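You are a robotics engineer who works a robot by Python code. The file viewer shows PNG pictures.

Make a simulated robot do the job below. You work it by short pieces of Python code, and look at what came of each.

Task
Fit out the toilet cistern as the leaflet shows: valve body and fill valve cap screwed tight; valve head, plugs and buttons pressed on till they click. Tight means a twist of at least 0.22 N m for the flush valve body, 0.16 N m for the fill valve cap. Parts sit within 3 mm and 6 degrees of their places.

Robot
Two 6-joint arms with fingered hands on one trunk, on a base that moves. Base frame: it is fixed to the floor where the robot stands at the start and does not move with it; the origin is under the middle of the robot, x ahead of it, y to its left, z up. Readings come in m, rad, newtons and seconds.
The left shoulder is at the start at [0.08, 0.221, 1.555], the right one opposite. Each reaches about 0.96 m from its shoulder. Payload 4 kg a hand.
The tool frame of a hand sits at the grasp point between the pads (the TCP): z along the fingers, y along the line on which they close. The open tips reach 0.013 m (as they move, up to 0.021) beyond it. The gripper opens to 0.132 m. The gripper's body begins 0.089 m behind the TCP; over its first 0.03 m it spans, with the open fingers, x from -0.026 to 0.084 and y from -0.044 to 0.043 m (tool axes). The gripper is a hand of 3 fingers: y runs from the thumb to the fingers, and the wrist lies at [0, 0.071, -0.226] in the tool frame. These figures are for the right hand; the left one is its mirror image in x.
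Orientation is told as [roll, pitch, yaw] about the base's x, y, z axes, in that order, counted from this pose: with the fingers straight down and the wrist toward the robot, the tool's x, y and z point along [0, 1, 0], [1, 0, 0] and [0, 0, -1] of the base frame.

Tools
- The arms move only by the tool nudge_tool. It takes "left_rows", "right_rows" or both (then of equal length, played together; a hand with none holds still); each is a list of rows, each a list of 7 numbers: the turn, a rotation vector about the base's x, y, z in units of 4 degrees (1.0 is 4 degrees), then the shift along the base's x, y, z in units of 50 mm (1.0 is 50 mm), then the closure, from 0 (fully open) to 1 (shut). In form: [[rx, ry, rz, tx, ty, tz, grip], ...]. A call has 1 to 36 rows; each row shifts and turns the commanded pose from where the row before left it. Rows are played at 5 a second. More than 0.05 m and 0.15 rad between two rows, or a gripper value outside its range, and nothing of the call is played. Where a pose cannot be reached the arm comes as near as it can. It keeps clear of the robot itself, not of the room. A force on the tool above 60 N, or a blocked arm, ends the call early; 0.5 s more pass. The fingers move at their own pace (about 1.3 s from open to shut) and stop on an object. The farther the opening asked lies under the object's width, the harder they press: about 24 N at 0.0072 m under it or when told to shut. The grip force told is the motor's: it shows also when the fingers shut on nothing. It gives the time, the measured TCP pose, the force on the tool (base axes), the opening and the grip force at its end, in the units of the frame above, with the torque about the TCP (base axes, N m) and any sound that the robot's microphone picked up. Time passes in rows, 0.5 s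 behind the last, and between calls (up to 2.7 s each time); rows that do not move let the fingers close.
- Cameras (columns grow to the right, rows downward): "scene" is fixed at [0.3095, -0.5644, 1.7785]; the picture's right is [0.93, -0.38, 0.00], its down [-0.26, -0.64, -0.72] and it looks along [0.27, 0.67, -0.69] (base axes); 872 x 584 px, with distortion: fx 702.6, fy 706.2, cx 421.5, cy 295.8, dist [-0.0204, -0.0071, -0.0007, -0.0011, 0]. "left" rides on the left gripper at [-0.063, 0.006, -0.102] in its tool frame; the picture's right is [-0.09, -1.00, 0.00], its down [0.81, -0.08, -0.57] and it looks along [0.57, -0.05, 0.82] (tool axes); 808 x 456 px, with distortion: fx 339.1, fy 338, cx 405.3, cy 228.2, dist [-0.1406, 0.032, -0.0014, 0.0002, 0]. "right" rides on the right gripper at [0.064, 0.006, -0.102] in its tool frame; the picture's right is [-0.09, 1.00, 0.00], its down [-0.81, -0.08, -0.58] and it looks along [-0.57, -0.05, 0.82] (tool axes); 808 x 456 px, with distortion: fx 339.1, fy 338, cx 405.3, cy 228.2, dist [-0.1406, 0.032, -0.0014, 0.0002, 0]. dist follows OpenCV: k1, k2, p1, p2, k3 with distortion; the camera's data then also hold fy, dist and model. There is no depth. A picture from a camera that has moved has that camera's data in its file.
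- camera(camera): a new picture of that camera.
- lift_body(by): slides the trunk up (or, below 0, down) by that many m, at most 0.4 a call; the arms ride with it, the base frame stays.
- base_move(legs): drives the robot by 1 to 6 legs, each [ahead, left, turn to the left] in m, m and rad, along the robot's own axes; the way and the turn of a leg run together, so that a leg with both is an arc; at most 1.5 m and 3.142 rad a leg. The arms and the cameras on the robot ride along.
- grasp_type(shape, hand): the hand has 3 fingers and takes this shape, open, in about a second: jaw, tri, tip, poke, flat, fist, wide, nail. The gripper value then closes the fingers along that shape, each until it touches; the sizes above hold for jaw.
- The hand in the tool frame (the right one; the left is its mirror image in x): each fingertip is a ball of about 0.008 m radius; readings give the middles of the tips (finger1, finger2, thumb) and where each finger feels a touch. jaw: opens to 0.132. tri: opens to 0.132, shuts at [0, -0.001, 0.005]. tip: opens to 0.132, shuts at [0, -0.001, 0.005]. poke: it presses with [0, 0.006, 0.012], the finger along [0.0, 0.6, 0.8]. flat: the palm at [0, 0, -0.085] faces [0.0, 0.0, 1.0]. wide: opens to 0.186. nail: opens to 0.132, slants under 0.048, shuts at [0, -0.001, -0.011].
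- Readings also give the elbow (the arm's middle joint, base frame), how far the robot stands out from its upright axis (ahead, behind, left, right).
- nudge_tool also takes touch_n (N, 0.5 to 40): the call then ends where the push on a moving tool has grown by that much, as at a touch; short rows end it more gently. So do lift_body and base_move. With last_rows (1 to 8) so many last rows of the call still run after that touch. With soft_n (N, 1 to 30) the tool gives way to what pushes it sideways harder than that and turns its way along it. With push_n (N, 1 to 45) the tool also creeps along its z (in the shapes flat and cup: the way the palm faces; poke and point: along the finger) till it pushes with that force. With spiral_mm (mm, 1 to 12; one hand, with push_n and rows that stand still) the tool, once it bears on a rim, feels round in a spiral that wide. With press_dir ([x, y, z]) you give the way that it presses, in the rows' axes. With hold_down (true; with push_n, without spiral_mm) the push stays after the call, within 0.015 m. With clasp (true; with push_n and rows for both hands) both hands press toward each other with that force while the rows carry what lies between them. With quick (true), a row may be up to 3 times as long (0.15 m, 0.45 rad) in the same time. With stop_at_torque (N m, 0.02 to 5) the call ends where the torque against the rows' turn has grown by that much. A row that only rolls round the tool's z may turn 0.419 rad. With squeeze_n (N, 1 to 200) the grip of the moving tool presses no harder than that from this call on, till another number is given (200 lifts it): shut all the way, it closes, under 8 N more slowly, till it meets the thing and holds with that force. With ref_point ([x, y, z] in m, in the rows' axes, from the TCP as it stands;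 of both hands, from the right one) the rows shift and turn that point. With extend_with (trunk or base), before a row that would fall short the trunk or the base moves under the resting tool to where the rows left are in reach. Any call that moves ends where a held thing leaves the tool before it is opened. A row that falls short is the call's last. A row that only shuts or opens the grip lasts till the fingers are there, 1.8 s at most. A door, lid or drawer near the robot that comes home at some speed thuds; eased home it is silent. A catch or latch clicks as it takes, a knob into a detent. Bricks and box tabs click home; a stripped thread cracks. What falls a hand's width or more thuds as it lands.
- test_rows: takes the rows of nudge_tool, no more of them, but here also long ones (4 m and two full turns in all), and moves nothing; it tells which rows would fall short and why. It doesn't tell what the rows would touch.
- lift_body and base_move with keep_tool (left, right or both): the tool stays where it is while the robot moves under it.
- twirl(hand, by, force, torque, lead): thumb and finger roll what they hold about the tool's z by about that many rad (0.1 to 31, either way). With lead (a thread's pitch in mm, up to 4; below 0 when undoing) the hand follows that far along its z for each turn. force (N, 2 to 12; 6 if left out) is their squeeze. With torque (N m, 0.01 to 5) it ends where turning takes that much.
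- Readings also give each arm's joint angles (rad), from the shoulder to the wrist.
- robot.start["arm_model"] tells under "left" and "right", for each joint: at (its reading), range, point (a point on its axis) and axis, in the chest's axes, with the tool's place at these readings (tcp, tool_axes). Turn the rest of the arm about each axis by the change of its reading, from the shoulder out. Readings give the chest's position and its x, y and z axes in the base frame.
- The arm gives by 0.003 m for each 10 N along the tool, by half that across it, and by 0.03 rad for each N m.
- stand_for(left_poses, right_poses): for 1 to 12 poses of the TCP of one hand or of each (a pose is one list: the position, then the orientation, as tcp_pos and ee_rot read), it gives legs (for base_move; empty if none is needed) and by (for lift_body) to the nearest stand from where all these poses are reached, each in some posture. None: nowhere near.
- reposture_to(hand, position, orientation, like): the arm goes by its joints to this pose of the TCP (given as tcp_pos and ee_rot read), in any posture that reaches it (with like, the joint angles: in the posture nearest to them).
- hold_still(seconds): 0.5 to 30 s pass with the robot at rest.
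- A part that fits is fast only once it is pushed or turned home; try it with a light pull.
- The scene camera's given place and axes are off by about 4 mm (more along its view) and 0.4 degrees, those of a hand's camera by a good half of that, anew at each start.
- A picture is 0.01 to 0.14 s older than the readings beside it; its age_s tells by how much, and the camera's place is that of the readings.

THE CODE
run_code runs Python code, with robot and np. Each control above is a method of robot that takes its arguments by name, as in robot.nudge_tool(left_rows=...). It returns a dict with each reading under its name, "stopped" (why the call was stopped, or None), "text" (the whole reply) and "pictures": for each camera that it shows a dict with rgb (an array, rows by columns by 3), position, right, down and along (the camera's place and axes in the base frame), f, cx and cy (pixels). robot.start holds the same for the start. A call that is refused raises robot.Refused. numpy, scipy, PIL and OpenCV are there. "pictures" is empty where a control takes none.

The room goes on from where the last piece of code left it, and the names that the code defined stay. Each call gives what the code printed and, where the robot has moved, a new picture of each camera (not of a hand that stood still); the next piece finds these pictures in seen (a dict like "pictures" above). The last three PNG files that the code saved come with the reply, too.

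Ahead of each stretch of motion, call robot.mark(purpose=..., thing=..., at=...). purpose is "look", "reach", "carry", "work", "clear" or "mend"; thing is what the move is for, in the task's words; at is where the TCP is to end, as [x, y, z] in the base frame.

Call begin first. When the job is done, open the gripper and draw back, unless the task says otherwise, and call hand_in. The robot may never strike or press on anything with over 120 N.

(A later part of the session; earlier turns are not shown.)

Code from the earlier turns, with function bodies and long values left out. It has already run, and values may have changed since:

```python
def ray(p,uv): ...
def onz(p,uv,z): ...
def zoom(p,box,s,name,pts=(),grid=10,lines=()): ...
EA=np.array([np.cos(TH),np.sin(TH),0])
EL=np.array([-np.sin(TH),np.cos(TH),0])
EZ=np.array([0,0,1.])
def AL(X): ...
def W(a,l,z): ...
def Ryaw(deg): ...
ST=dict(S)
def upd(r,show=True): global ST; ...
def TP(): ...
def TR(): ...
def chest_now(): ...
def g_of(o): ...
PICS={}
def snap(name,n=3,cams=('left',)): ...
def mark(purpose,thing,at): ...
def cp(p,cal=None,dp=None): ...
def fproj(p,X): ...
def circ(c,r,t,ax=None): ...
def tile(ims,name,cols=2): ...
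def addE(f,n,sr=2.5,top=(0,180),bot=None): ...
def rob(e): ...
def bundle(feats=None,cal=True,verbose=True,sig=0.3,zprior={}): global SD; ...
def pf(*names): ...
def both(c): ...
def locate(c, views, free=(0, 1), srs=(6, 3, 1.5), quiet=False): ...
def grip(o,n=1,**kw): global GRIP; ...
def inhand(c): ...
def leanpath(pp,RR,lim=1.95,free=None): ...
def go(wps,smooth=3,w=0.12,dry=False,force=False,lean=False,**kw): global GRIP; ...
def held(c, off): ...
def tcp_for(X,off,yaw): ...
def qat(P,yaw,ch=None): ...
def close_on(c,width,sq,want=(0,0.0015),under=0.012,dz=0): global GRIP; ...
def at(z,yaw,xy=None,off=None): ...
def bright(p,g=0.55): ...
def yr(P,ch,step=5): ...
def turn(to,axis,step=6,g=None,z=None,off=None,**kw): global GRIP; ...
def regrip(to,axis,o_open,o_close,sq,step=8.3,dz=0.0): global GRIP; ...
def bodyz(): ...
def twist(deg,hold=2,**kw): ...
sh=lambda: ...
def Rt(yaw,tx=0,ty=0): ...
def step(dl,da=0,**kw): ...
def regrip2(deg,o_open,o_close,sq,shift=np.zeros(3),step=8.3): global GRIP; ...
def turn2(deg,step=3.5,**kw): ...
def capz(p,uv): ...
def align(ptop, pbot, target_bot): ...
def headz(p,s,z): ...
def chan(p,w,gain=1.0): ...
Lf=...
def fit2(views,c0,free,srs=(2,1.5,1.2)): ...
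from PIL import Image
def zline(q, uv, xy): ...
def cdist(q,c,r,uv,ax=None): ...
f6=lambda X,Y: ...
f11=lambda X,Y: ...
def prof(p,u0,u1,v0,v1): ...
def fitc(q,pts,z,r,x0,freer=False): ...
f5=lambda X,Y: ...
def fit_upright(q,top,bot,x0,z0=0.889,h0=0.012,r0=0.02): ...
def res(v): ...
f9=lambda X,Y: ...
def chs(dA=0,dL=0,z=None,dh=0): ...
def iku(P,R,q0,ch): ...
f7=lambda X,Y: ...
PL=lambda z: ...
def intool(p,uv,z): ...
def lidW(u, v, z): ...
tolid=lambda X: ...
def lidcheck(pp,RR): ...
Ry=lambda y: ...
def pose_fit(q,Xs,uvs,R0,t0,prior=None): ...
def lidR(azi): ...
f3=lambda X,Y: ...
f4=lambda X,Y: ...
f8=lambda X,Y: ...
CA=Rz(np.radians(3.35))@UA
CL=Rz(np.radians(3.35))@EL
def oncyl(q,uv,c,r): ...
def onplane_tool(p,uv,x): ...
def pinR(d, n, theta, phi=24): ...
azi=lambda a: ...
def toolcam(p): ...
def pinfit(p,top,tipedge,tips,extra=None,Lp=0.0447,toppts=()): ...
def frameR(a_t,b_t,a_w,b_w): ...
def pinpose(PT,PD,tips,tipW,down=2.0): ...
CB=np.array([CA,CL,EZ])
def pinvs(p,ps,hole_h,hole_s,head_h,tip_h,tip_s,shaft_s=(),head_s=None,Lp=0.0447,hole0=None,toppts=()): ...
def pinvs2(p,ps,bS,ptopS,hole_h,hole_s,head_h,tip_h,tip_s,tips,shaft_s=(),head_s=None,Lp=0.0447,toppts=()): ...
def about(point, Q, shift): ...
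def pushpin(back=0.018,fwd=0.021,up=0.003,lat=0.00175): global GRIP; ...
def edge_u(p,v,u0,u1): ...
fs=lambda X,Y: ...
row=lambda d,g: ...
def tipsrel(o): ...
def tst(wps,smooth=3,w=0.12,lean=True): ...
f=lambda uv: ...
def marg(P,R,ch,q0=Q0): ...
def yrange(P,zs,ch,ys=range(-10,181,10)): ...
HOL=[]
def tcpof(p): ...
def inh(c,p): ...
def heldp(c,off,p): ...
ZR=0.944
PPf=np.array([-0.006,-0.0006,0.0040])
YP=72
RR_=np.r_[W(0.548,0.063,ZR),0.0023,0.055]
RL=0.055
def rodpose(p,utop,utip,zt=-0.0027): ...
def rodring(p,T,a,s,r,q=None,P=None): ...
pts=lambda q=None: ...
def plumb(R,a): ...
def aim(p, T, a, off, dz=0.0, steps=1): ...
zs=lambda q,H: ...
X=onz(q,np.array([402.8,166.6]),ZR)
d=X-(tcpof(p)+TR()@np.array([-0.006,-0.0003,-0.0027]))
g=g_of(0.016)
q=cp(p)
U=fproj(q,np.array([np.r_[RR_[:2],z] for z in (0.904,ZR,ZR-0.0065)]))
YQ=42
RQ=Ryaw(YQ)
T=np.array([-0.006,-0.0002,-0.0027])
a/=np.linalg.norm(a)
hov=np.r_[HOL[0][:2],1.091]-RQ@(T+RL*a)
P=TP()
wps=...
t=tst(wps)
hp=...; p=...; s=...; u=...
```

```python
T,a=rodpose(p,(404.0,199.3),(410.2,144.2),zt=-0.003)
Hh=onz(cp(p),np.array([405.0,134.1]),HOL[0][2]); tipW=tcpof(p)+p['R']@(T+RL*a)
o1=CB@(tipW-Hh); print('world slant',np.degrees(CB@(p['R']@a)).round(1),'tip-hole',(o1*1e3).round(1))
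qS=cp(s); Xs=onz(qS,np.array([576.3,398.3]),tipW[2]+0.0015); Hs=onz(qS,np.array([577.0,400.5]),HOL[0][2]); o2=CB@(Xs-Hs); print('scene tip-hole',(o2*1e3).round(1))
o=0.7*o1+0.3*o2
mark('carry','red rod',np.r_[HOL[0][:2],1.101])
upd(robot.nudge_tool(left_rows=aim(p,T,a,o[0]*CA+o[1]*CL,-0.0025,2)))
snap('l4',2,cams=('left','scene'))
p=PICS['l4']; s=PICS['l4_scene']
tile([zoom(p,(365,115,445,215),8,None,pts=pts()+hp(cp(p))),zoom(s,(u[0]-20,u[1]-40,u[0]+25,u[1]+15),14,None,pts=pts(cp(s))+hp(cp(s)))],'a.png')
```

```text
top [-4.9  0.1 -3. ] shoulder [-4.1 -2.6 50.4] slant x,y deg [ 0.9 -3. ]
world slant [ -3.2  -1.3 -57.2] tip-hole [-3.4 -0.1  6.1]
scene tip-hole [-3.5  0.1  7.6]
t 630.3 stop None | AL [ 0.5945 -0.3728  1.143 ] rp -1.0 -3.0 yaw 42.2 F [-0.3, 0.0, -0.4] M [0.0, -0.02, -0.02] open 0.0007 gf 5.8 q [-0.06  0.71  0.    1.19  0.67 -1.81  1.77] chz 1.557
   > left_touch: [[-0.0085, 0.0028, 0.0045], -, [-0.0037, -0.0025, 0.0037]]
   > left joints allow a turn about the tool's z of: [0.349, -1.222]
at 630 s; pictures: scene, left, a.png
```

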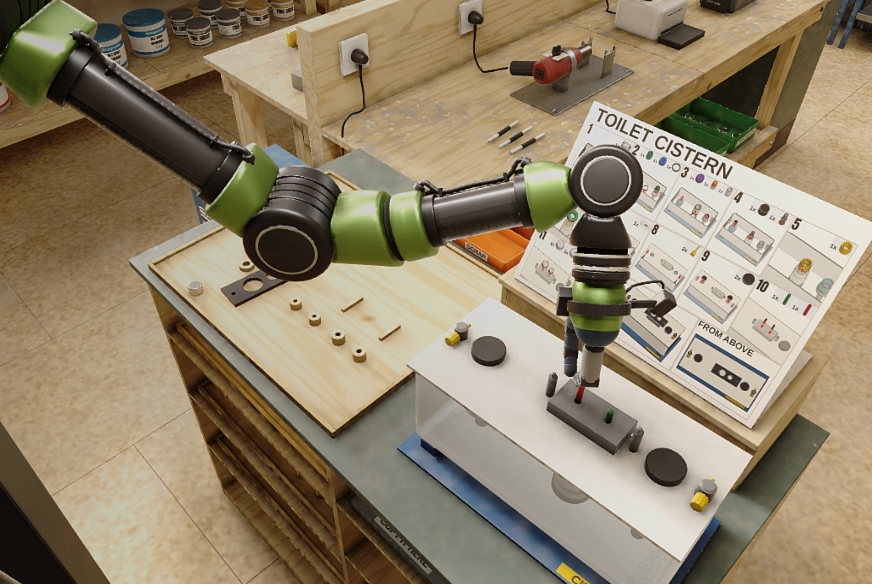

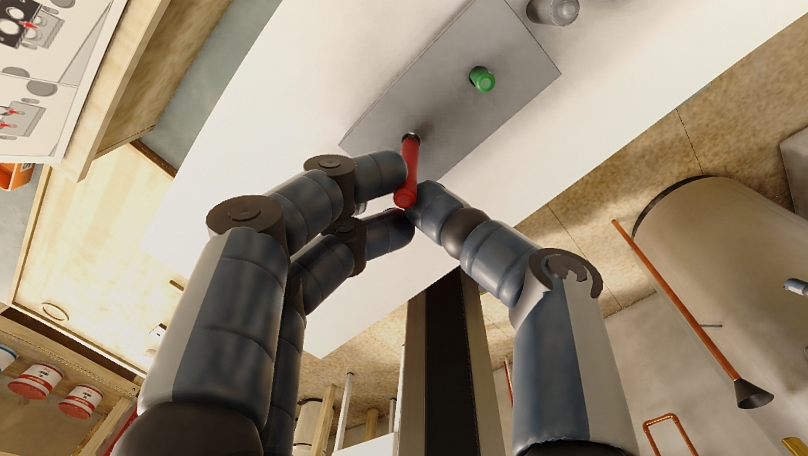

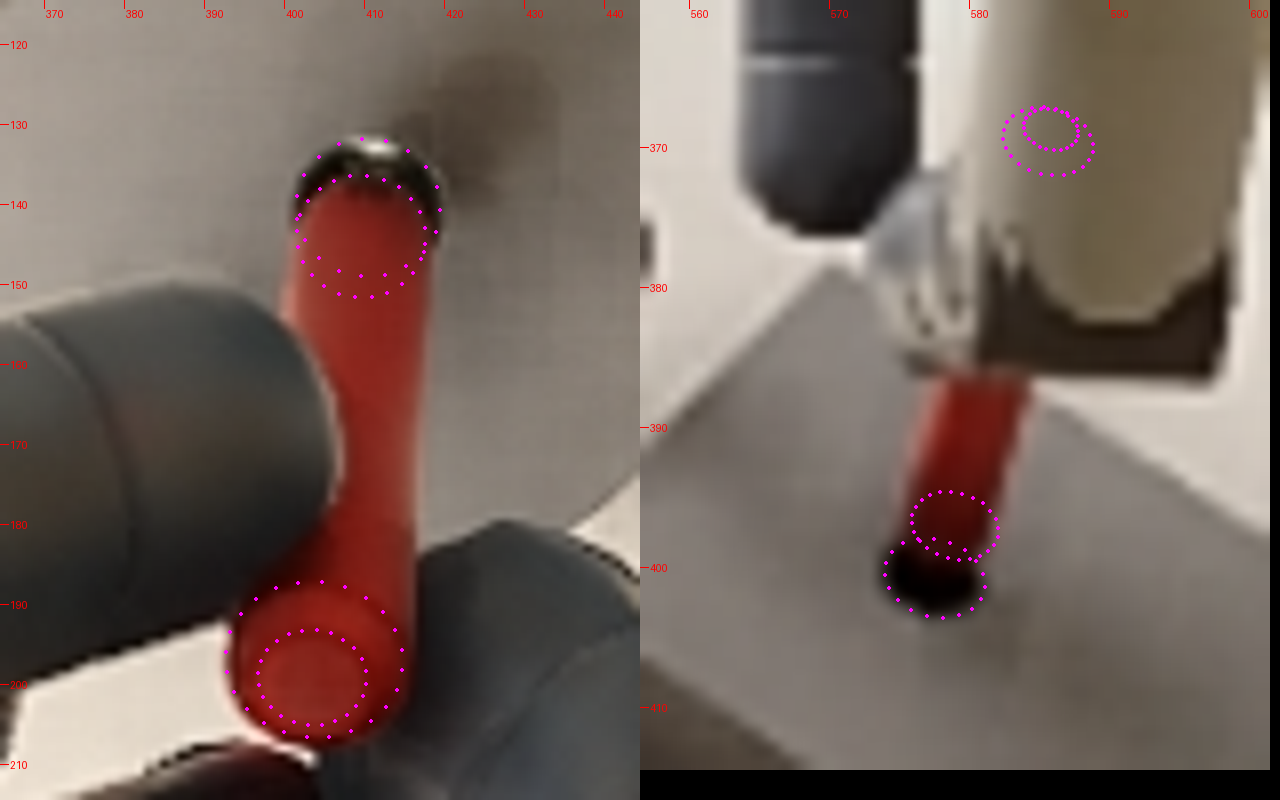

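```python
rows=[row([0,0,-0.002],1.0)]*4+[row([0,0,-0.004],1.0)]*7+[row([0,0,-0.002],1.0)]*2
r=upd(robot.nudge_tool(left_rows=rows,touch_n=2.5)); print(ST['left_fingertips'])
snap('l5',2,cams=('left','scene'))
p=PICS['l5']; s=PICS['l5_scene']
tile([zoom(p,(345,115,465,235),6,None,pts=hp(cp(p))),zoom(s,(u[0]-25,u[1]-35,u[0]+30,u[1]+20),13,None,pts=hp(cp(s)))],'a.png')
```

```text
t 633.3 stop None | AL [ 0.5935 -0.3727  1.1007] rp -0.9 -3.0 yaw 42.2 F [0.3, 0.4, -0.5] M [0.0, 0.01, 0.0] open 0.0007 gf 6.1 q [-0.06  0.69  0.    1.12  0.66 -1.74  1.71] chz 1.557
   > left_touch: [[-0.008, 0.0028, 0.0043], -, [-0.0045, -0.0032, 0.0042]]
   > left joints allow a turn about the tool's z of: [0.524, -1.222]
[[-0.0113, 0.0081, 0.0048], [0.0124, 0.0023, 0.0034], [-0.0004, -0.0092, 0.0039]]
at 633 s; pictures: scene, left, a.png
```

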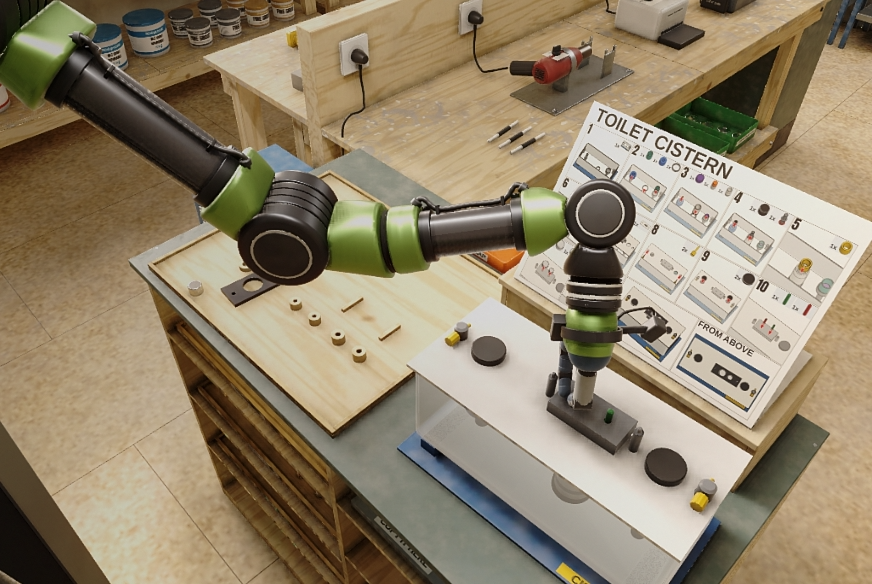

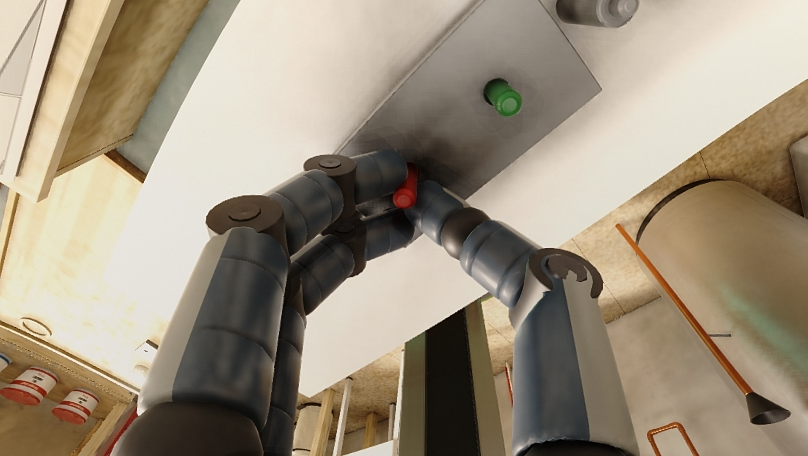

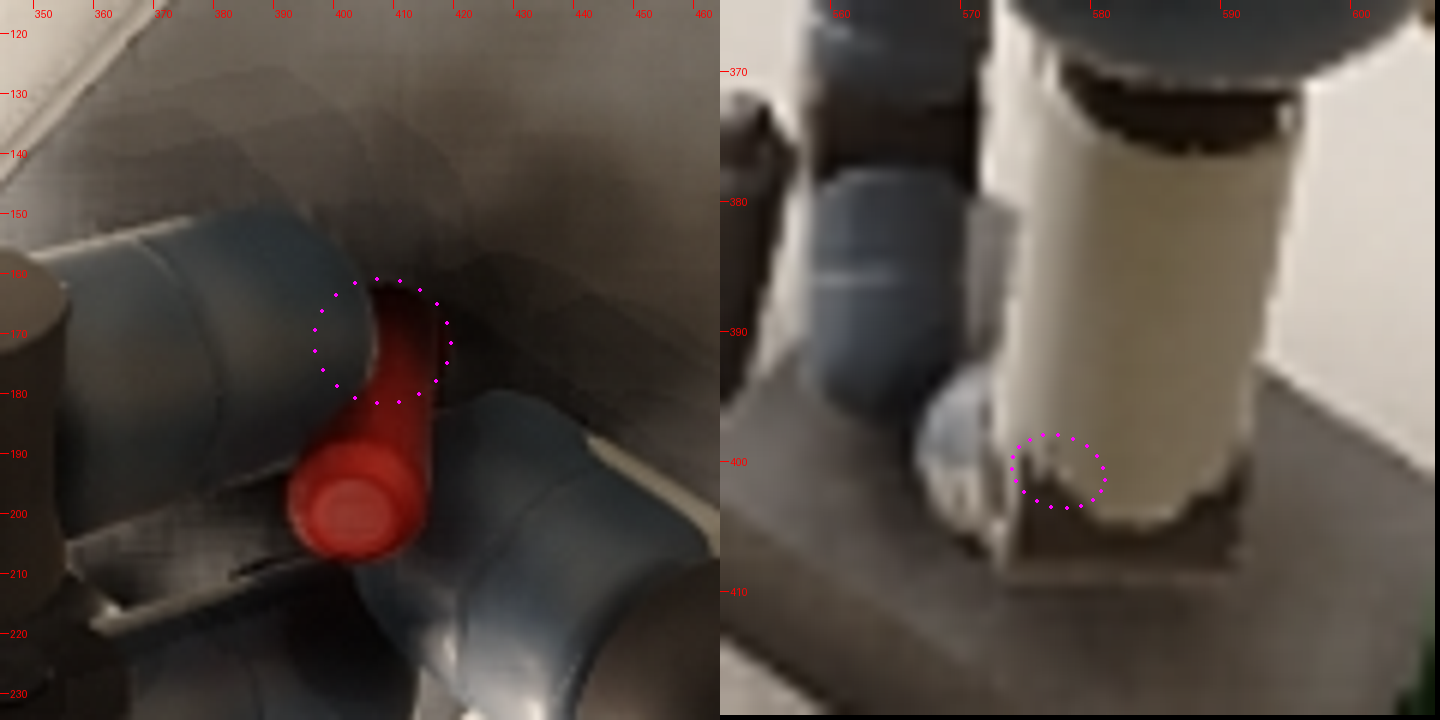

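```python
g=g_of(0.012); mark('clear','red rod',TP()+[0,0,0.03])
upd(robot.nudge_tool(left_rows=[row([0,0,0],g),row([0,0,0.012],g),row([0,0,0.016],g)])); GRIP=g
snap('l6',3,cams=('left','scene'))
p=PICS['l6']; s=PICS['l6_scene']
zoom(p,(370,40,530,190),6,'a.png',pts=hp(cp(p))+zs(cp(p),HOL[0])+zs(cp(p),HOL[1]))
bB=W(0.580,0.373,0.903); bS_=W(0.434,0.347,0.903)
out=[]
for k,p_ in PICS.items():
    if not isinstance(p_,dict) or 'rgb' not in p_ or p_.get('cam')!='left': continue
    q=cp(p_)
    for nm,X in (('B',bB),('S',bS_)):
        v=X-np.array(q['position']); d=v@np.array(q['along'])
        if d<0.03 or np.degrees(np.arccos(d/np.linalg.norm(v)))>53: continue
        uu=fproj(q,X[None])[0]
        if 25<uu[0]<785 and 20<uu[1]<436: out.append((round(float(np.linalg.norm(v)),3),nm,k,uu.round(0).tolist(),round(np.degrees(np.arcsin(-v[2]/np.linalg.norm(v))))))
for o in sorted(out)[:24]: print(o)
```

```text
t 635.3 stop None | AL [ 0.5943 -0.3735  1.1304] rp -1.0 -3.0 yaw 42.1 F [-1.5, 0.3, -0.3] M [-0.07, 0.02, -0.03] open 0.0112 gf 0.1 q [-0.06  0.7   0.    1.18  0.66 -1.79  1.75] chz 1.557
   > left joints allow a turn about the tool's z of: [0.349, -1.222]
(0.119, 'B', 'p3', [410.0, 40.0], 85)
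(0.12, 'B', 'p2', [417.0, 49.0], 83)
(0.153, 'B', 't2', [335.0, 279.0], 45)
(0.153, 'B', 't3', [335.0, 279.0], 45)
(0.154, 'B', 'p1', [413.0, 36.0], 85)
(0.176, 'B', 'f3', [540.0, 232.0], 49)
(0.177, 'B', 'f2', [543.0, 230.0], 49)
(0.181, 'S', 'f2', [243.0, 228.0], 47)
(0.182, 'S', 'f3', [239.0, 229.0], 47)
(0.183, 'B', 't1', [352.0, 227.0], 54)
(0.196, 'S', 'p3', [225.0, 291.0], 37)
(0.197, 'S', 'p2', [231.0, 294.0], 37)
(0.219, 'S', 'p1', [253.0, 251.0], 44)
(0.223, 'B', 'f1', [513.0, 183.0], 58)
(0.225, 'B', 'j3', [192.0, 349.0], 28)
(0.226, 'S', 'f1', [279.0, 182.0], 57)
(0.231, 'B', 'j2', [200.0, 331.0], 31)
(0.236, 'S', 'r1', [80.0, 169.0], 38)
(0.252, 'B', 'j1', [302.0, 346.0], 34)
(0.278, 'S', 't2', [298.0, 419.0], 23)
(0.278, 'S', 't3', [298.0, 419.0], 23)
(0.295, 'S', 't1', [304.0, 369.0], 30)
(0.296, 'S', 'a1', [404.0, 213.0], 57)
(0.302, 'S', 'a5', [118.0, 386.0], 20)
at 635 s; pictures: scene, left, a.png
```

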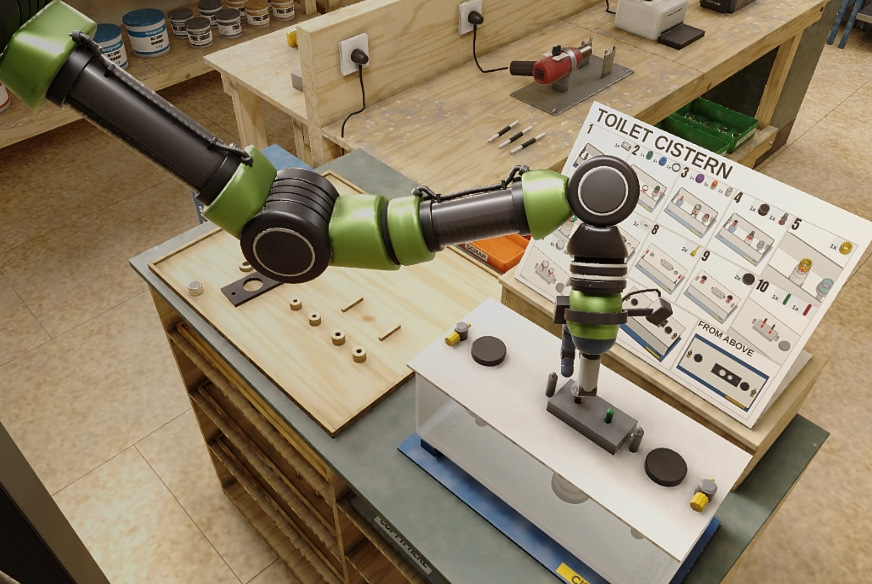

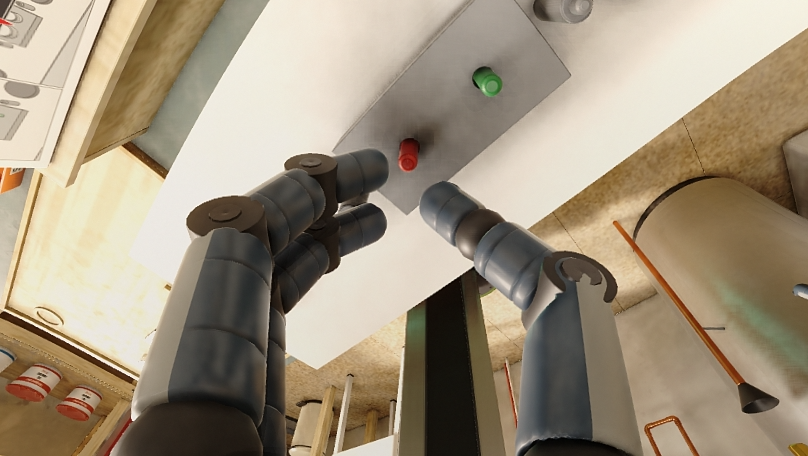

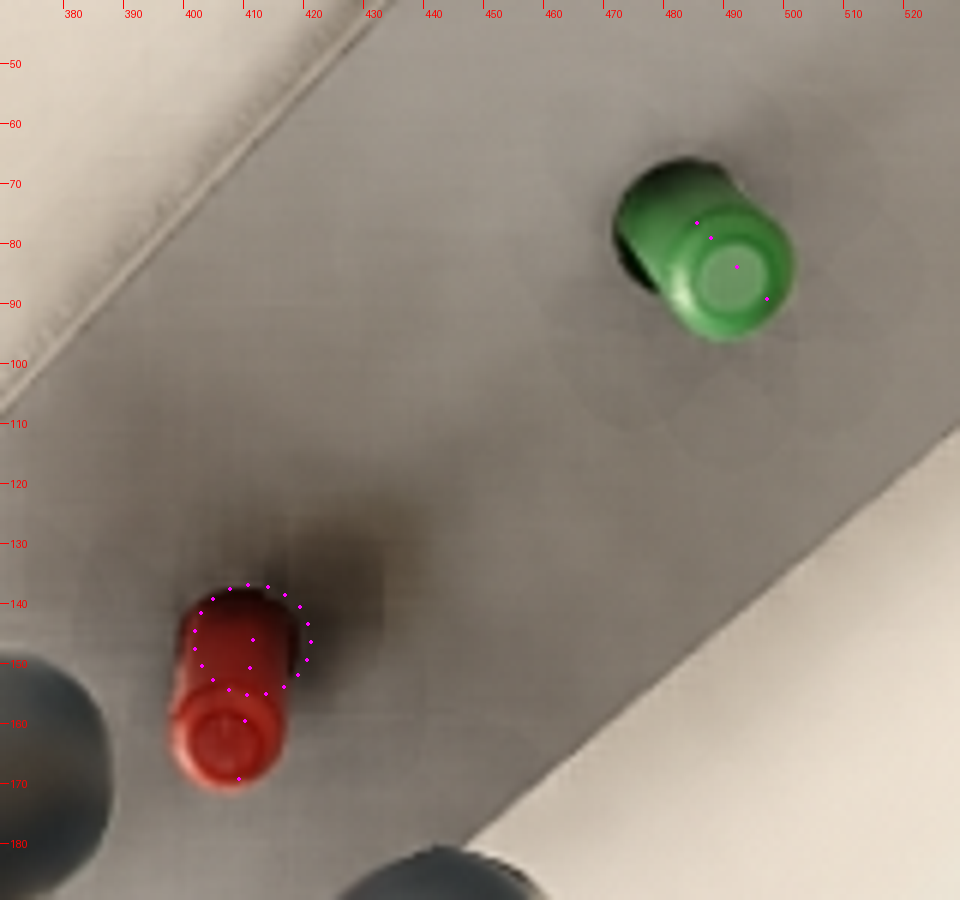

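```python
ims=[]
for k,X in (('p2',bB),('t2',bB),('j3',bB),('f2',bS_),('p2',bS_),('t2',bS_)):
    p_=PICS[k]; q=cp(p_); uu=fproj(q,X[None]-[0,0,0.006])[0]; dd=np.linalg.norm(X-np.array(q['position'])); h=11/dd
    ims.append(zoom(p_,(uu[0]-h,max(0,uu[1]-h*0.8),uu[0]+h,uu[1]+h*0.8),300/h,None,pts=list(fproj(q,circ(X,0.018 if X is bB else 0.0135,np.linspace(0,6.28,24))))))
tile(ims,'a.png',cols=3)
# leaflet step 11 and the finished view from the hand camera
for k in ('g5','g6','l5','k7'): pass
Image.fromarray(Lf).crop((20,940,740,1370)).resize((1440,860),Image.BICUBIC).save('b.png')
```

```text
at 635 s; pictures: a.png, b.png
```

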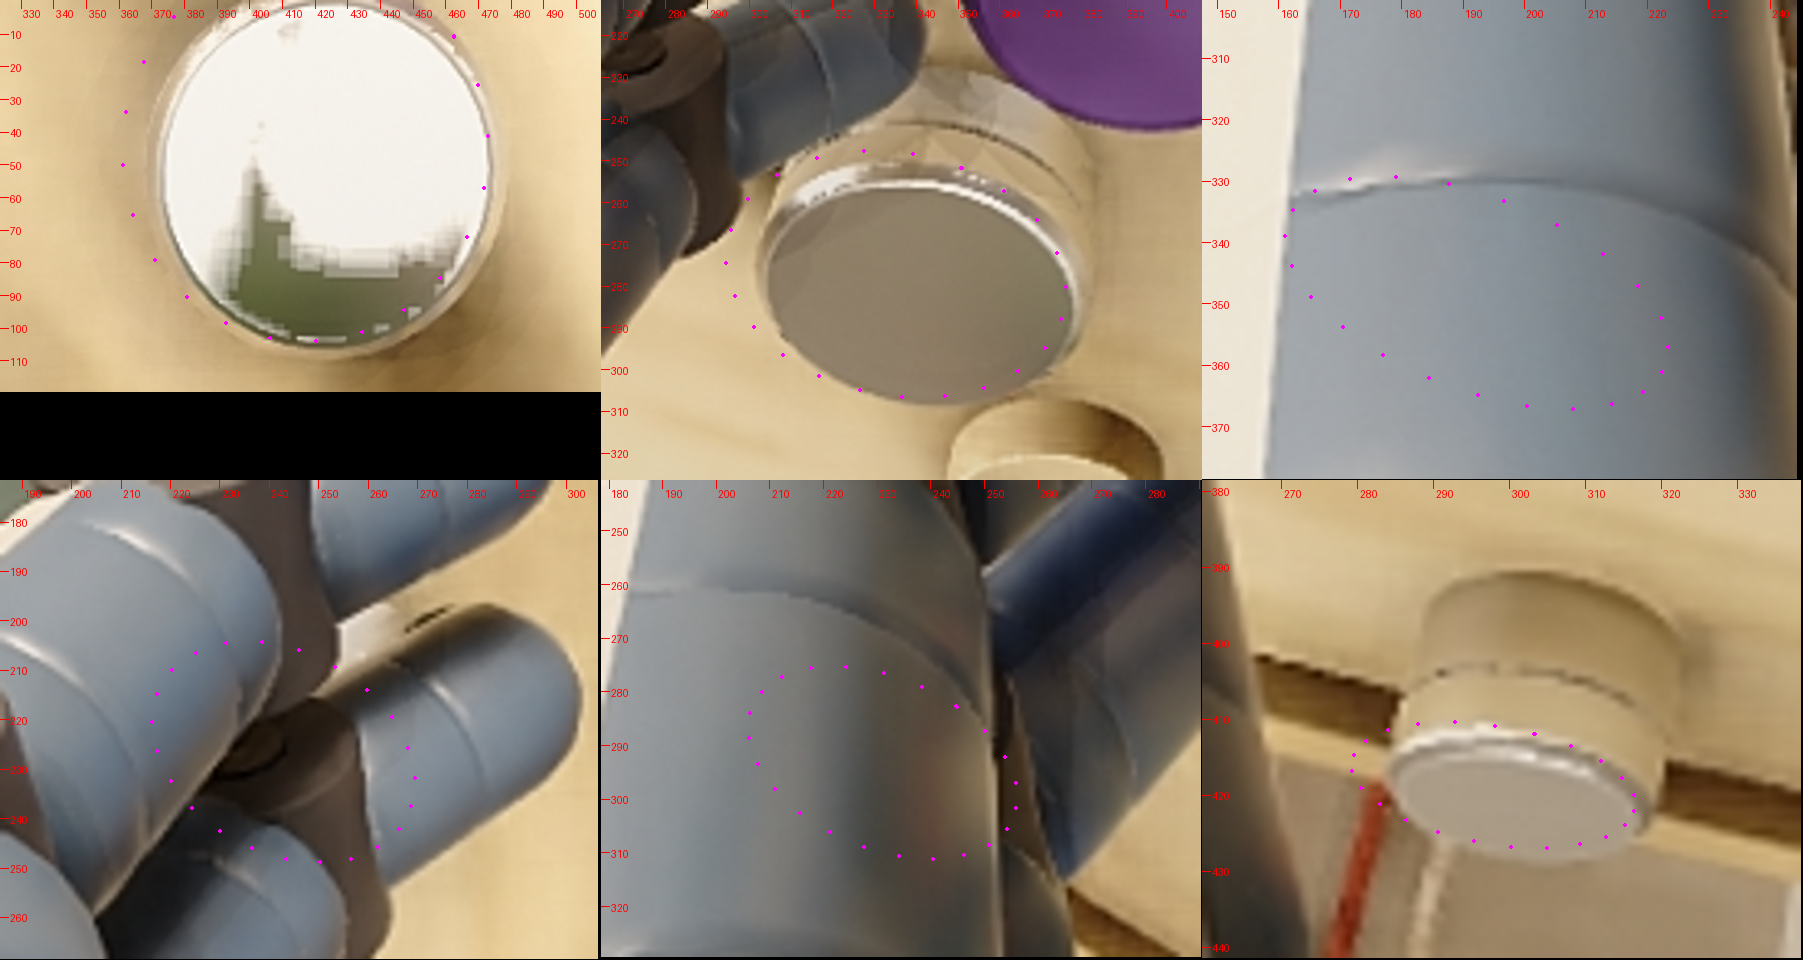

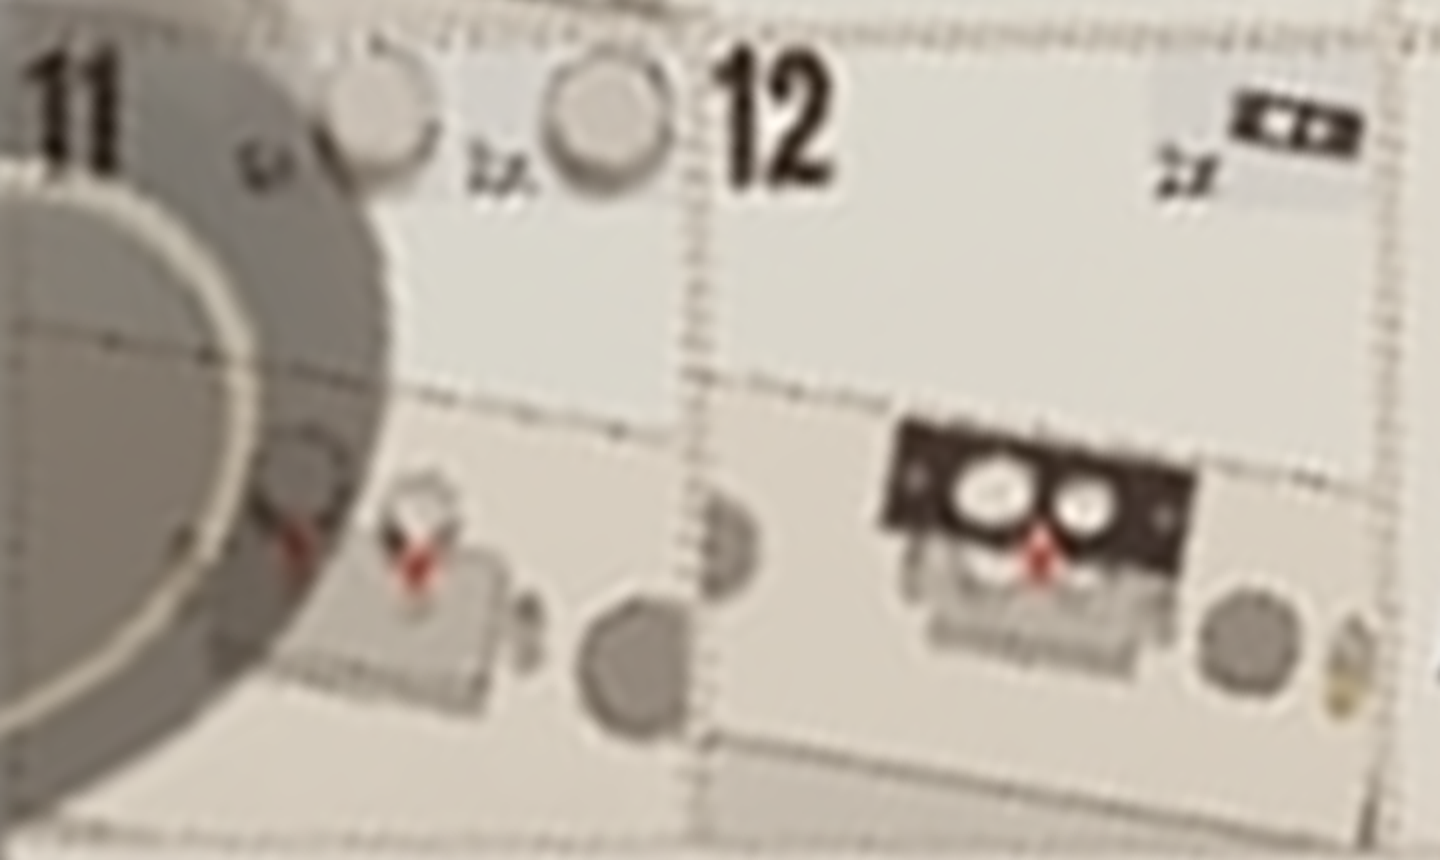

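```python
q=cp(PICS['t2'])
top=[(284.2,417.5),(289,412.3),(296,411.2),(306,412.7),(314,416.5),(319.2,421.5),(316,427),(308,428.8),(298,427.8),(289,423.8)]
bot=[(289,395.5),(294,391.6),(301,390.6),(310,392),(318,396),(322,400)]
SB=fit_upright(q,top,bot,bS_,h0=0.014,r0=0.0135)
top=[(301.8,277),(306,262),(318,253.5),(334,251.3),(352,253.5),(368,262),(379.5,276),(379,293),(366,304),(346,308.3),(326,305.5),(309,294)]
bot=[(346,228),(358,231),(370,237),(380,247)]
BB=fit_upright(q,top,[(342,227.7),(350,228)],bB,h0=0.014,r0=0.018)
print([AL(onz(q,np.array(u_,float),0.889)).round(4) for u_ in ((268,401.5),(336,417))])
for y in (110,120,130,140):
    print(y,[ (marg(np.r_[SB[:2],z],Ryaw(y),chest_now())[1].round(2).tolist()) for z in (0.903,0.94)])
YP=122
hov=np.r_[SB[:2],0.935]
wps=[(W(0.575,-0.30,1.135),48,None,0.035),(W(0.56,-0.08,1.12),70,None,0.045),(W(0.51,0.22,1.03),108,g_of(0.042),0.045),(hov+[0,0,0.025]+0.01*EA-0.015*EL,YP,g_of(0.042),0.035),(hov,YP,g_of(0.042),0.02)]
t=tst(wps)
```

```text
fit [0.4376 0.345  0.9049] d 25.9 h 15.9 rms 0.55
fit [0.5823 0.3707 0.9055] d 34.6 h 16.5 rms 0.42
[array([0.4179, 0.3695, 0.889 ]), array([0.4225, 0.3154, 0.889 ])]
110 [[1.78, -0.1, 0.0, 1.63, 0.58, -1.94, 1.02], [1.78, -0.11, 0.0, 1.75, 0.6, -2.03, 1.09]]
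120 [[1.8, -0.13, 0.0, 1.66, 0.63, -1.85, 1.15], [1.8, -0.14, 0.0, 1.77, 0.65, -1.93, 1.22]]
130 [[1.82, -0.16, 0.0, 1.69, 0.66, -1.75, 1.28], [1.82, -0.17, 0.0, 1.8, 0.68, -1.84, 1.35]]
140 [[1.83, -0.19, 0.0, 1.71, 0.69, -1.65, 1.41], [1.83, -0.2, 0.0, 1.83, 0.69, -1.73, 1.48]]
lean [0, 0, 0, 0, 0, 0, 2, 2, 4, 4, 2, 2, 2, 2, 2, 2, 2, 2, 0, 0, 0, 0, 0]
rows 22 bad [] qmin [-0.06 -0.22  0.    1.15  0.65 -1.95  1.24] qmax [ 1.8   0.71  0.    2.19  0.77 -1.78  1.97] elbow zmin 1.181
every row is in reach
left fingertips at the last pose, as now bent (base frame): [[0.275, 0.501, 0.928], [0.261, 0.481, 0.929], [0.292, 0.474, 0.93]]
at 635 s; pictures: scene
```

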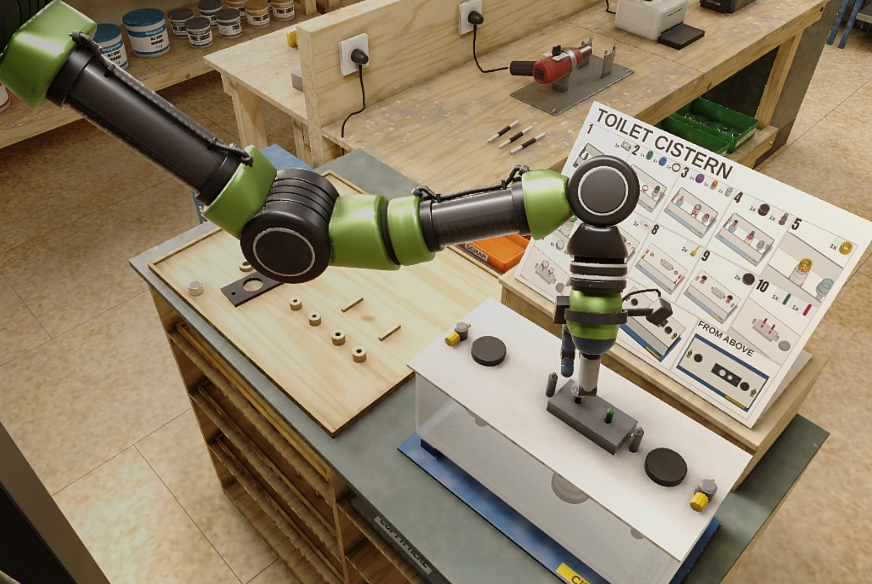

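```python
ims=[]
for k in ('l2','j3','t1','a1','k4','g1_scene'):
    p_=PICS[k]; q=cp(p_); X=SB[:3]; uu=fproj(q,X[None]-[0,0,0.008])[0]; dd=np.linalg.norm(X-np.array(q['position'])); h=14/dd*q['f']/339
    ims.append(zoom(p_,(max(0,uu[0]-h),max(0,uu[1]-h*0.8),uu[0]+h,uu[1]+h*0.8),300/h,None,pts=list(fproj(q,circ(X,SB[3],np.linspace(0,6.28,24))))))
tile(ims,'a.png',cols=3)
tile([zoom(PICS['g2'],(500,150,640,290),5,None),zoom(PICS['j3'],(680,0,808,128),5.4,None)],'b.png')
```

```text
at 635 s; pictures: a.png, b.png
```

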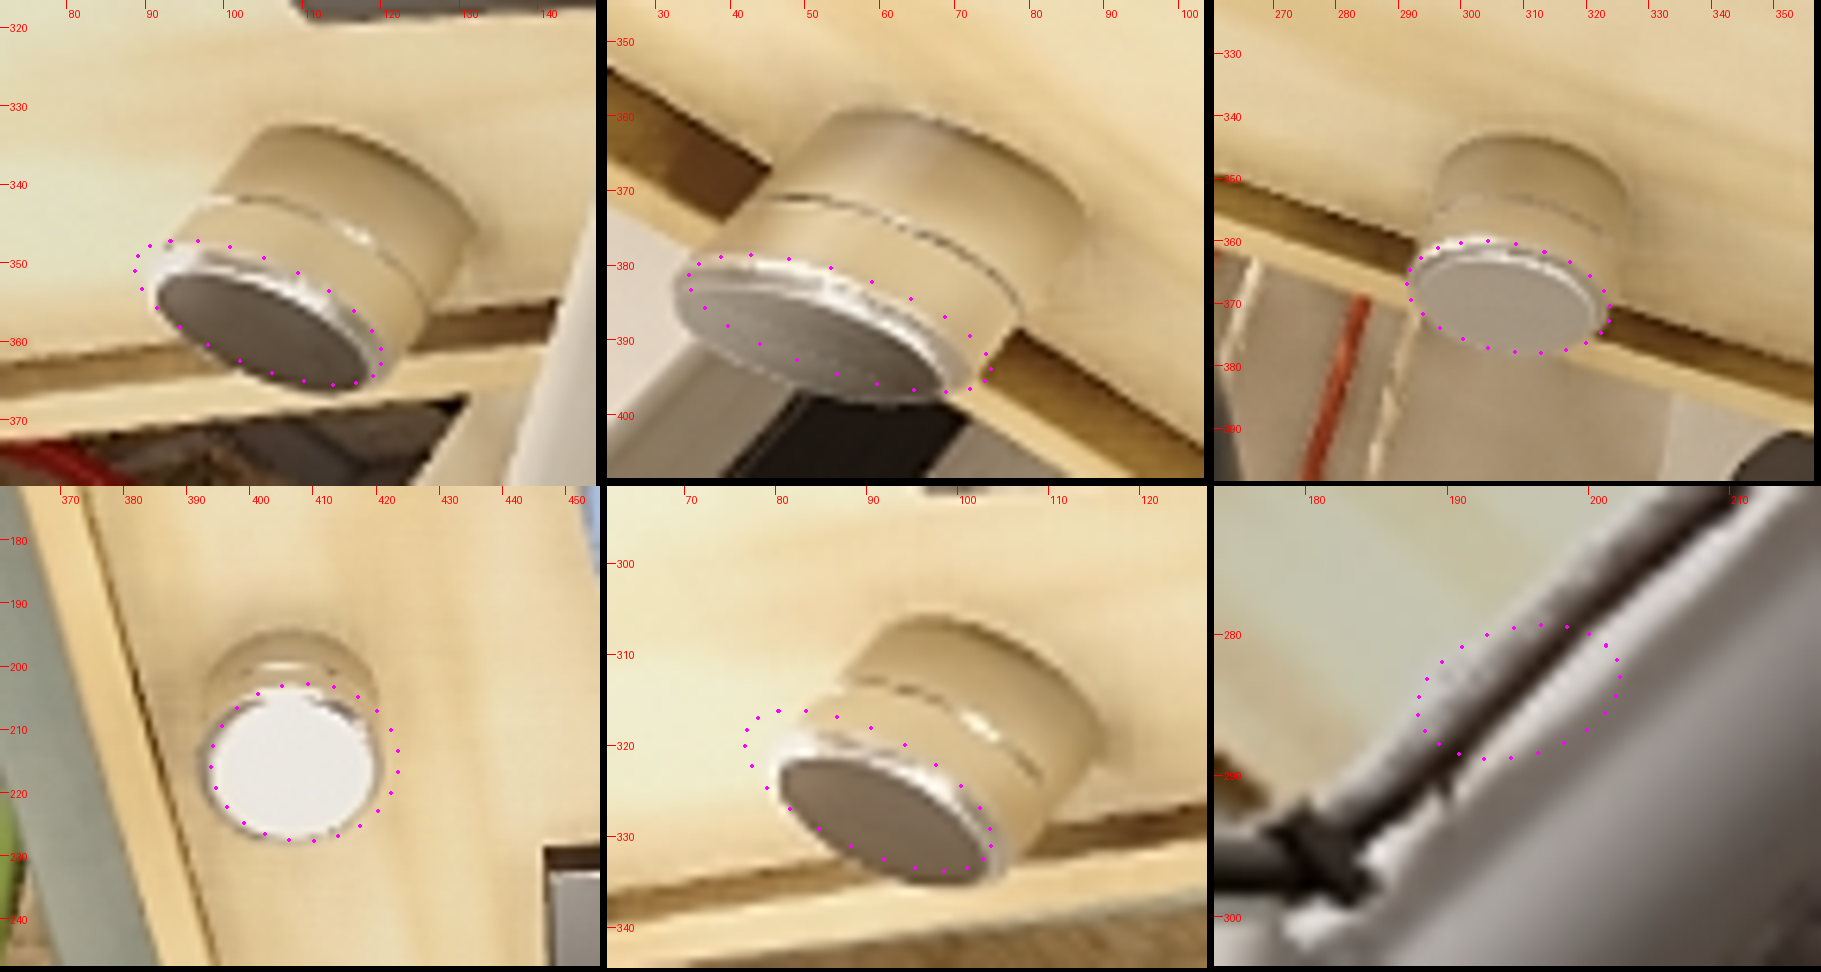

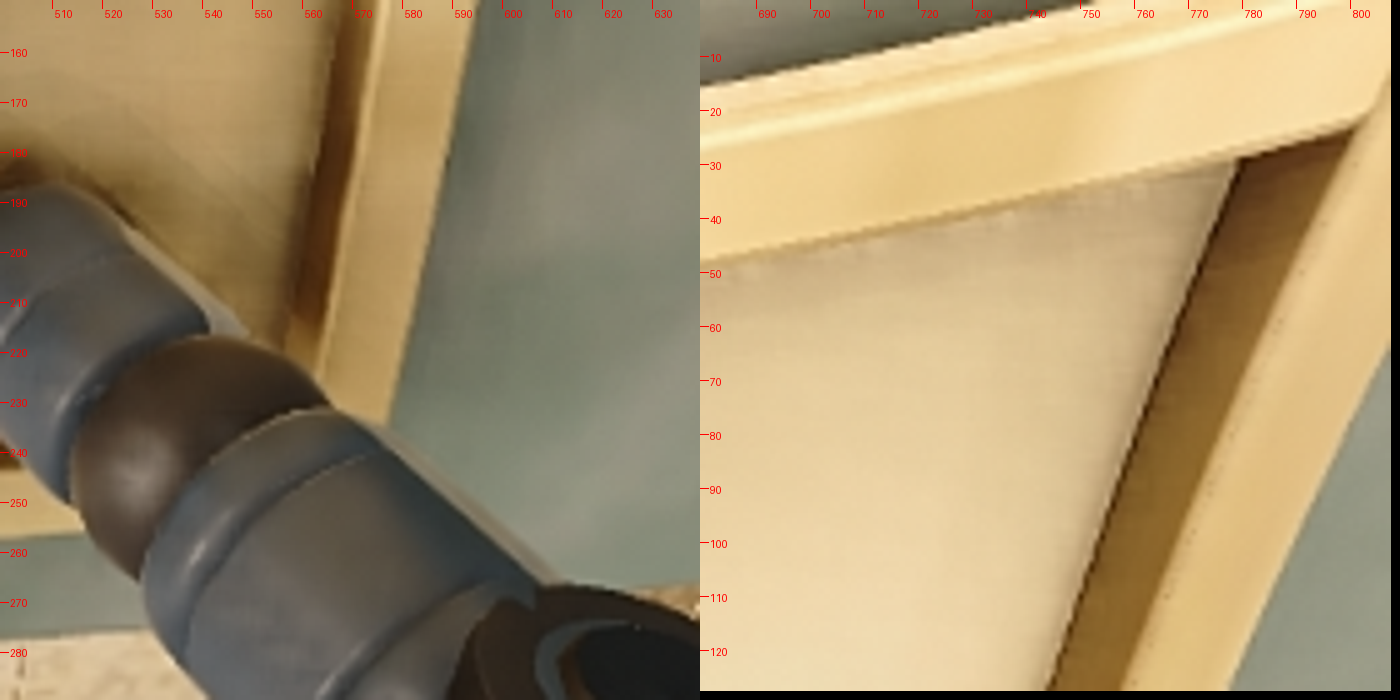

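```python
def rimh(k,b1,b2,tp):
    q=cp(PICS[k]); A_=onz(q,np.array(b1,float),0.889); B_=onz(q,np.array(b2,float),0.889); n=np.cross(B_-A_,EZ); n/=np.linalg.norm(n)
    o=np.array(q['position']); d=ray(q,np.array(tp,float)); X=o+d*((A_-o)@n)/(d@n); print(k,AL(A_),AL(B_),'rim top',X[2].round(4)); return A_,B_
rimh('j3',(779,30),(744,126),(776,81))
rimh('j3',(24,353.5),(102,403),(38,374))
rimh('t1',(262,349.5),(355,380),(340,381.5))
rimh('g2',(566,155),(557,217),(568,195))
A_,B_=rimh('a1',(376.5,180),(394.5,245),(384,213))
q=cp(PICS['a1'])
Sb=fit_upright(q,[(392,216),(396,206.5),(406,202.8),(417,206.5),(421,215),(417,224.5),(406,228.3),(396,224.5)],[(394,202),(399,196),(406,194.3),(414,196),(419,202)],SB[:3],h0=0.016,r0=0.013)
n=np.cross(EZ,B_-A_); n/=np.linalg.norm(n); print('gap',abs((Sb[:3]-A_)@n),'rim dir',np.degrees(np.arctan2(*AL(B_-A_)[[1,0]])))
q=cp(PICS['t1'])
Sb=fit_upright(q,[(291.5,366),(296,361),(304,360),(314,362.5),(322,368),(323.5,373),(318,377.5),(308,377.8),(298,374.5)],[(297,347),(302,343.6),(308,343),(317,344.8),(324,349)],SB[:3],h0=0.016,r0=0.013)
```

```text
j3 [0.8558 0.4743 0.889 ] [0.8566 0.4404 0.889 ] rim top 0.8949
j3 [0.4149 0.3681 0.889 ] [0.4167 0.2929 0.889 ] rim top 0.8951
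t1 [0.4173 0.3823 0.889 ] [0.4182 0.2964 0.889 ] rim top 0.8948
g2 [ 0.4601 -0.0738  0.889 ] [ 0.4317 -0.0749  0.889 ] rim top 0.8957
a1 [0.4148 0.376  0.889 ] [0.4164 0.3032 0.889 ] rim top 0.8964
fit [0.4356 0.3446 0.9041] d 25.9 h 15.1 rms 0.34
gap 0.02012118786948871 rim dir -88.74823236831851
fit [0.4376 0.3453 0.905 ] d 25.8 h 16.0 rms 0.25
at 635 s; pictures: none, as the robot has not moved
```

```python
SB=np.r_[W(0.4365,0.345,0.9048),0.01295,0.0158]
print((Rt(90,5,0)[:,2]@np.c_[EA,EL]).round(3),(Rt(90,0,5)[:,2]@np.c_[EA,EL]).round(3))
for y in (80,85,90):
    for tx,ty in ((0,0),(-4,0),(0,-4),(-4,-3),(-4,-5),(-3,-6)):
        print(y,tx,ty,[marg(np.r_[SB[:2],z],Rt(y,tx,ty),chest_now())[1].round(2)[[0,5]].tolist() for z in (0.906,0.93)],
          'place',[marg(np.r_[HOL[1][:2],z],Rt(yy,tx,ty),chest_now())[1].round(2)[[3,5]].tolist() for yy,z in ((20,1.107),(40,1.107),(40,1.135))])
```

```text
[ 0.    -0.087] [-0.087 -0.   ]
80 0 0 [[1.7, -2.15], [1.7, -2.21]] place [[0.42, -1.71], [0.76, -1.63], [0.84, -1.69]]
80 -4 0 [[1.68, -2.1], [1.68, -2.16]] place [[0.55, -1.74], [0.77, -1.62], [0.85, -1.69]]
80 0 -4 [[1.74, -2.13], [1.74, -2.2]] place [[0.66, -1.76], [0.89, -1.62], [0.96, -1.68]]
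80 -4 -3 [[1.71, -2.08], [1.71, -2.15]] place [[0.69, -1.76], [0.87, -1.62], [0.94, -1.68]]
80 -4 -5 [[1.73, -2.08], [1.73, -2.14]] place [[0.77, -1.76], [0.93, -1.62], [1.0, -1.68]]
80 -3 -6 [[1.75, -2.09], [1.75, -2.15]] place [[0.78, -1.76], [0.96, -1.61], [1.02, -1.67]]
85 0 0 [[1.72, -2.12], [1.72, -2.19]] place [[0.42, -1.71], [0.76, -1.63], [0.84, -1.69]]
85 -4 0 [[1.7, -2.07], [1.7, -2.14]] place [[0.55, -1.74], [0.77, -1.62], [0.85, -1.69]]
85 0 -4 [[1.76, -2.1], [1.76, -2.17]] place [[0.66, -1.76], [0.89, -1.62], [0.96, -1.68]]
85 -4 -3 [[1.72, -2.06], [1.72, -2.12]] place [[0.69, -1.76], [0.87, -1.62], [0.94, -1.68]]
85 -4 -5 [[1.74, -2.05], [1.74, -2.11]] place [[0.77, -1.76], [0.93, -1.62], [1.0, -1.68]]
85 -3 -6 [[1.76, -2.06], [1.76, -2.12]] place [[0.78, -1.76], [0.96, -1.61], [1.02, -1.67]]
90 0 0 [[1.73, -2.09], [1.73, -2.16]] place [[0.42, -1.71], [0.76, -1.63], [0.84, -1.69]]
90 -4 0 [[1.71, -2.04], [1.71, -2.11]] place [[0.55, -1.74], [0.77, -1.62], [0.85, -1.69]]
90 0 -4 [[1.77, -2.07], [1.77, -2.14]] place [[0.66, -1.76], [0.89, -1.62], [0.96, -1.68]]
90 -4 -3 [[1.73, -2.03], [1.73, -2.09]] place [[0.69, -1.76], [0.87, -1.62], [0.94, -1.68]]
90 -4 -5 [[1.75, -2.02], [1.75, -2.08]] place [[0.77, -1.76], [0.93, -1.62], [1.0, -1.68]]
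90 -3 -6 [[1.77, -2.02], [1.77, -2.09]] place [[0.78, -1.76], [0.96, -1.61], [1.02, -1.67]]
at 635 s; pictures: none, as the robot has not moved
```

```python
c0,h0=chest_now(); print(ST['trunk travel left (down, up)'],c0)
chU=chs(0,0,c0[2]+0.027)
f=lambda P,z,R,ch_=chU:marg(np.r_[P[:2],z],R,ch_)[1].round(2)[[3,5]].tolist()
for y,tx in ((88,-4),(88,-7),(92,-4),(92,-7)): print('small',y,tx,[f(SB,z,Rt(y,tx,0)) for z in (0.906,0.92,0.93)])
for yy in (30,40,50): print('place',yy,[f(HOL[1],z,Rt(yy,-4,0)) for z in (1.107,1.135)],[f(HOL[0],z,Rt(yy,0,0)) for z in (1.107,1.135)])
for y in (85,95,105): print('big',y,[f(BB,z,Ryaw(y)) for z in (0.906,0.935)])
PLC=W(0.5408,0.280,0)
for tx,ty in ((0,0),(-3,0),(-4,-2),(-5,0)):
    print('plate',tx,ty,[f(PLC,z,Rt(85.4,tx,ty)) for z in (0.902,0.93)],[f(W(0.5984,-0.399,0),z,Rt(3.35,tx,ty)) for z in (1.11,1.13)],[f(W(0.5984,-0.399,0),z,Rt(3.35,tx,ty),chest_now()) for z in (1.11,1.13)])
```

```text
[-0.809, 0.031] [0.0093 0.0287 1.557 ]
small 88 -4 [[1.55, -1.98], [1.6, -2.02], [1.63, -2.05]]
small 88 -7 [[1.58, -1.94], [1.63, -1.98], [1.67, -2.0]]
small 92 -4 [[1.56, -1.96], [1.6, -1.99], [1.64, -2.02]]
small 92 -7 [[1.59, -1.92], [1.64, -1.95], [1.67, -1.98]]
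place 30 [[0.54, -1.6], [0.68, -1.69]] [[0.86, -1.77], [0.94, -1.83]]
place 40 [[0.67, -1.55], [0.77, -1.63]] [[0.95, -1.69], [1.03, -1.75]]
place 50 [[0.77, -1.49], [0.86, -1.56]] [[1.04, -1.61], [1.11, -1.66]]
big 85 [[1.05, -1.87], [1.17, -1.96]]
big 95 [[1.09, -1.81], [1.21, -1.89]]
big 105 [[1.14, -1.73], [1.26, -1.81]]
plate 0 0 [[1.39, -1.88], [1.49, -1.95]] [[0.3, -1.8], [0.36, -1.85]] [[0.43, -1.89], [0.55, -1.97]]
plate -3 0 [[1.42, -1.85], [1.52, -1.92]] [[0.41, -1.81], [0.54, -1.9]] [[0.58, -1.92], [0.66, -1.98]]
plate -4 -2 [[1.45, -1.83], [1.55, -1.9]] [[0.57, -1.86], [0.67, -1.92]] [[0.69, -1.94], [0.76, -1.99]]
plate -5 0 [[1.45, -1.83], [1.55, -1.9]] [[0.51, -1.84], [0.62, -1.91]] [[0.65, -1.93], [0.72, -1.99]]
at 635 s; pictures: none, as the robot has not moved
```

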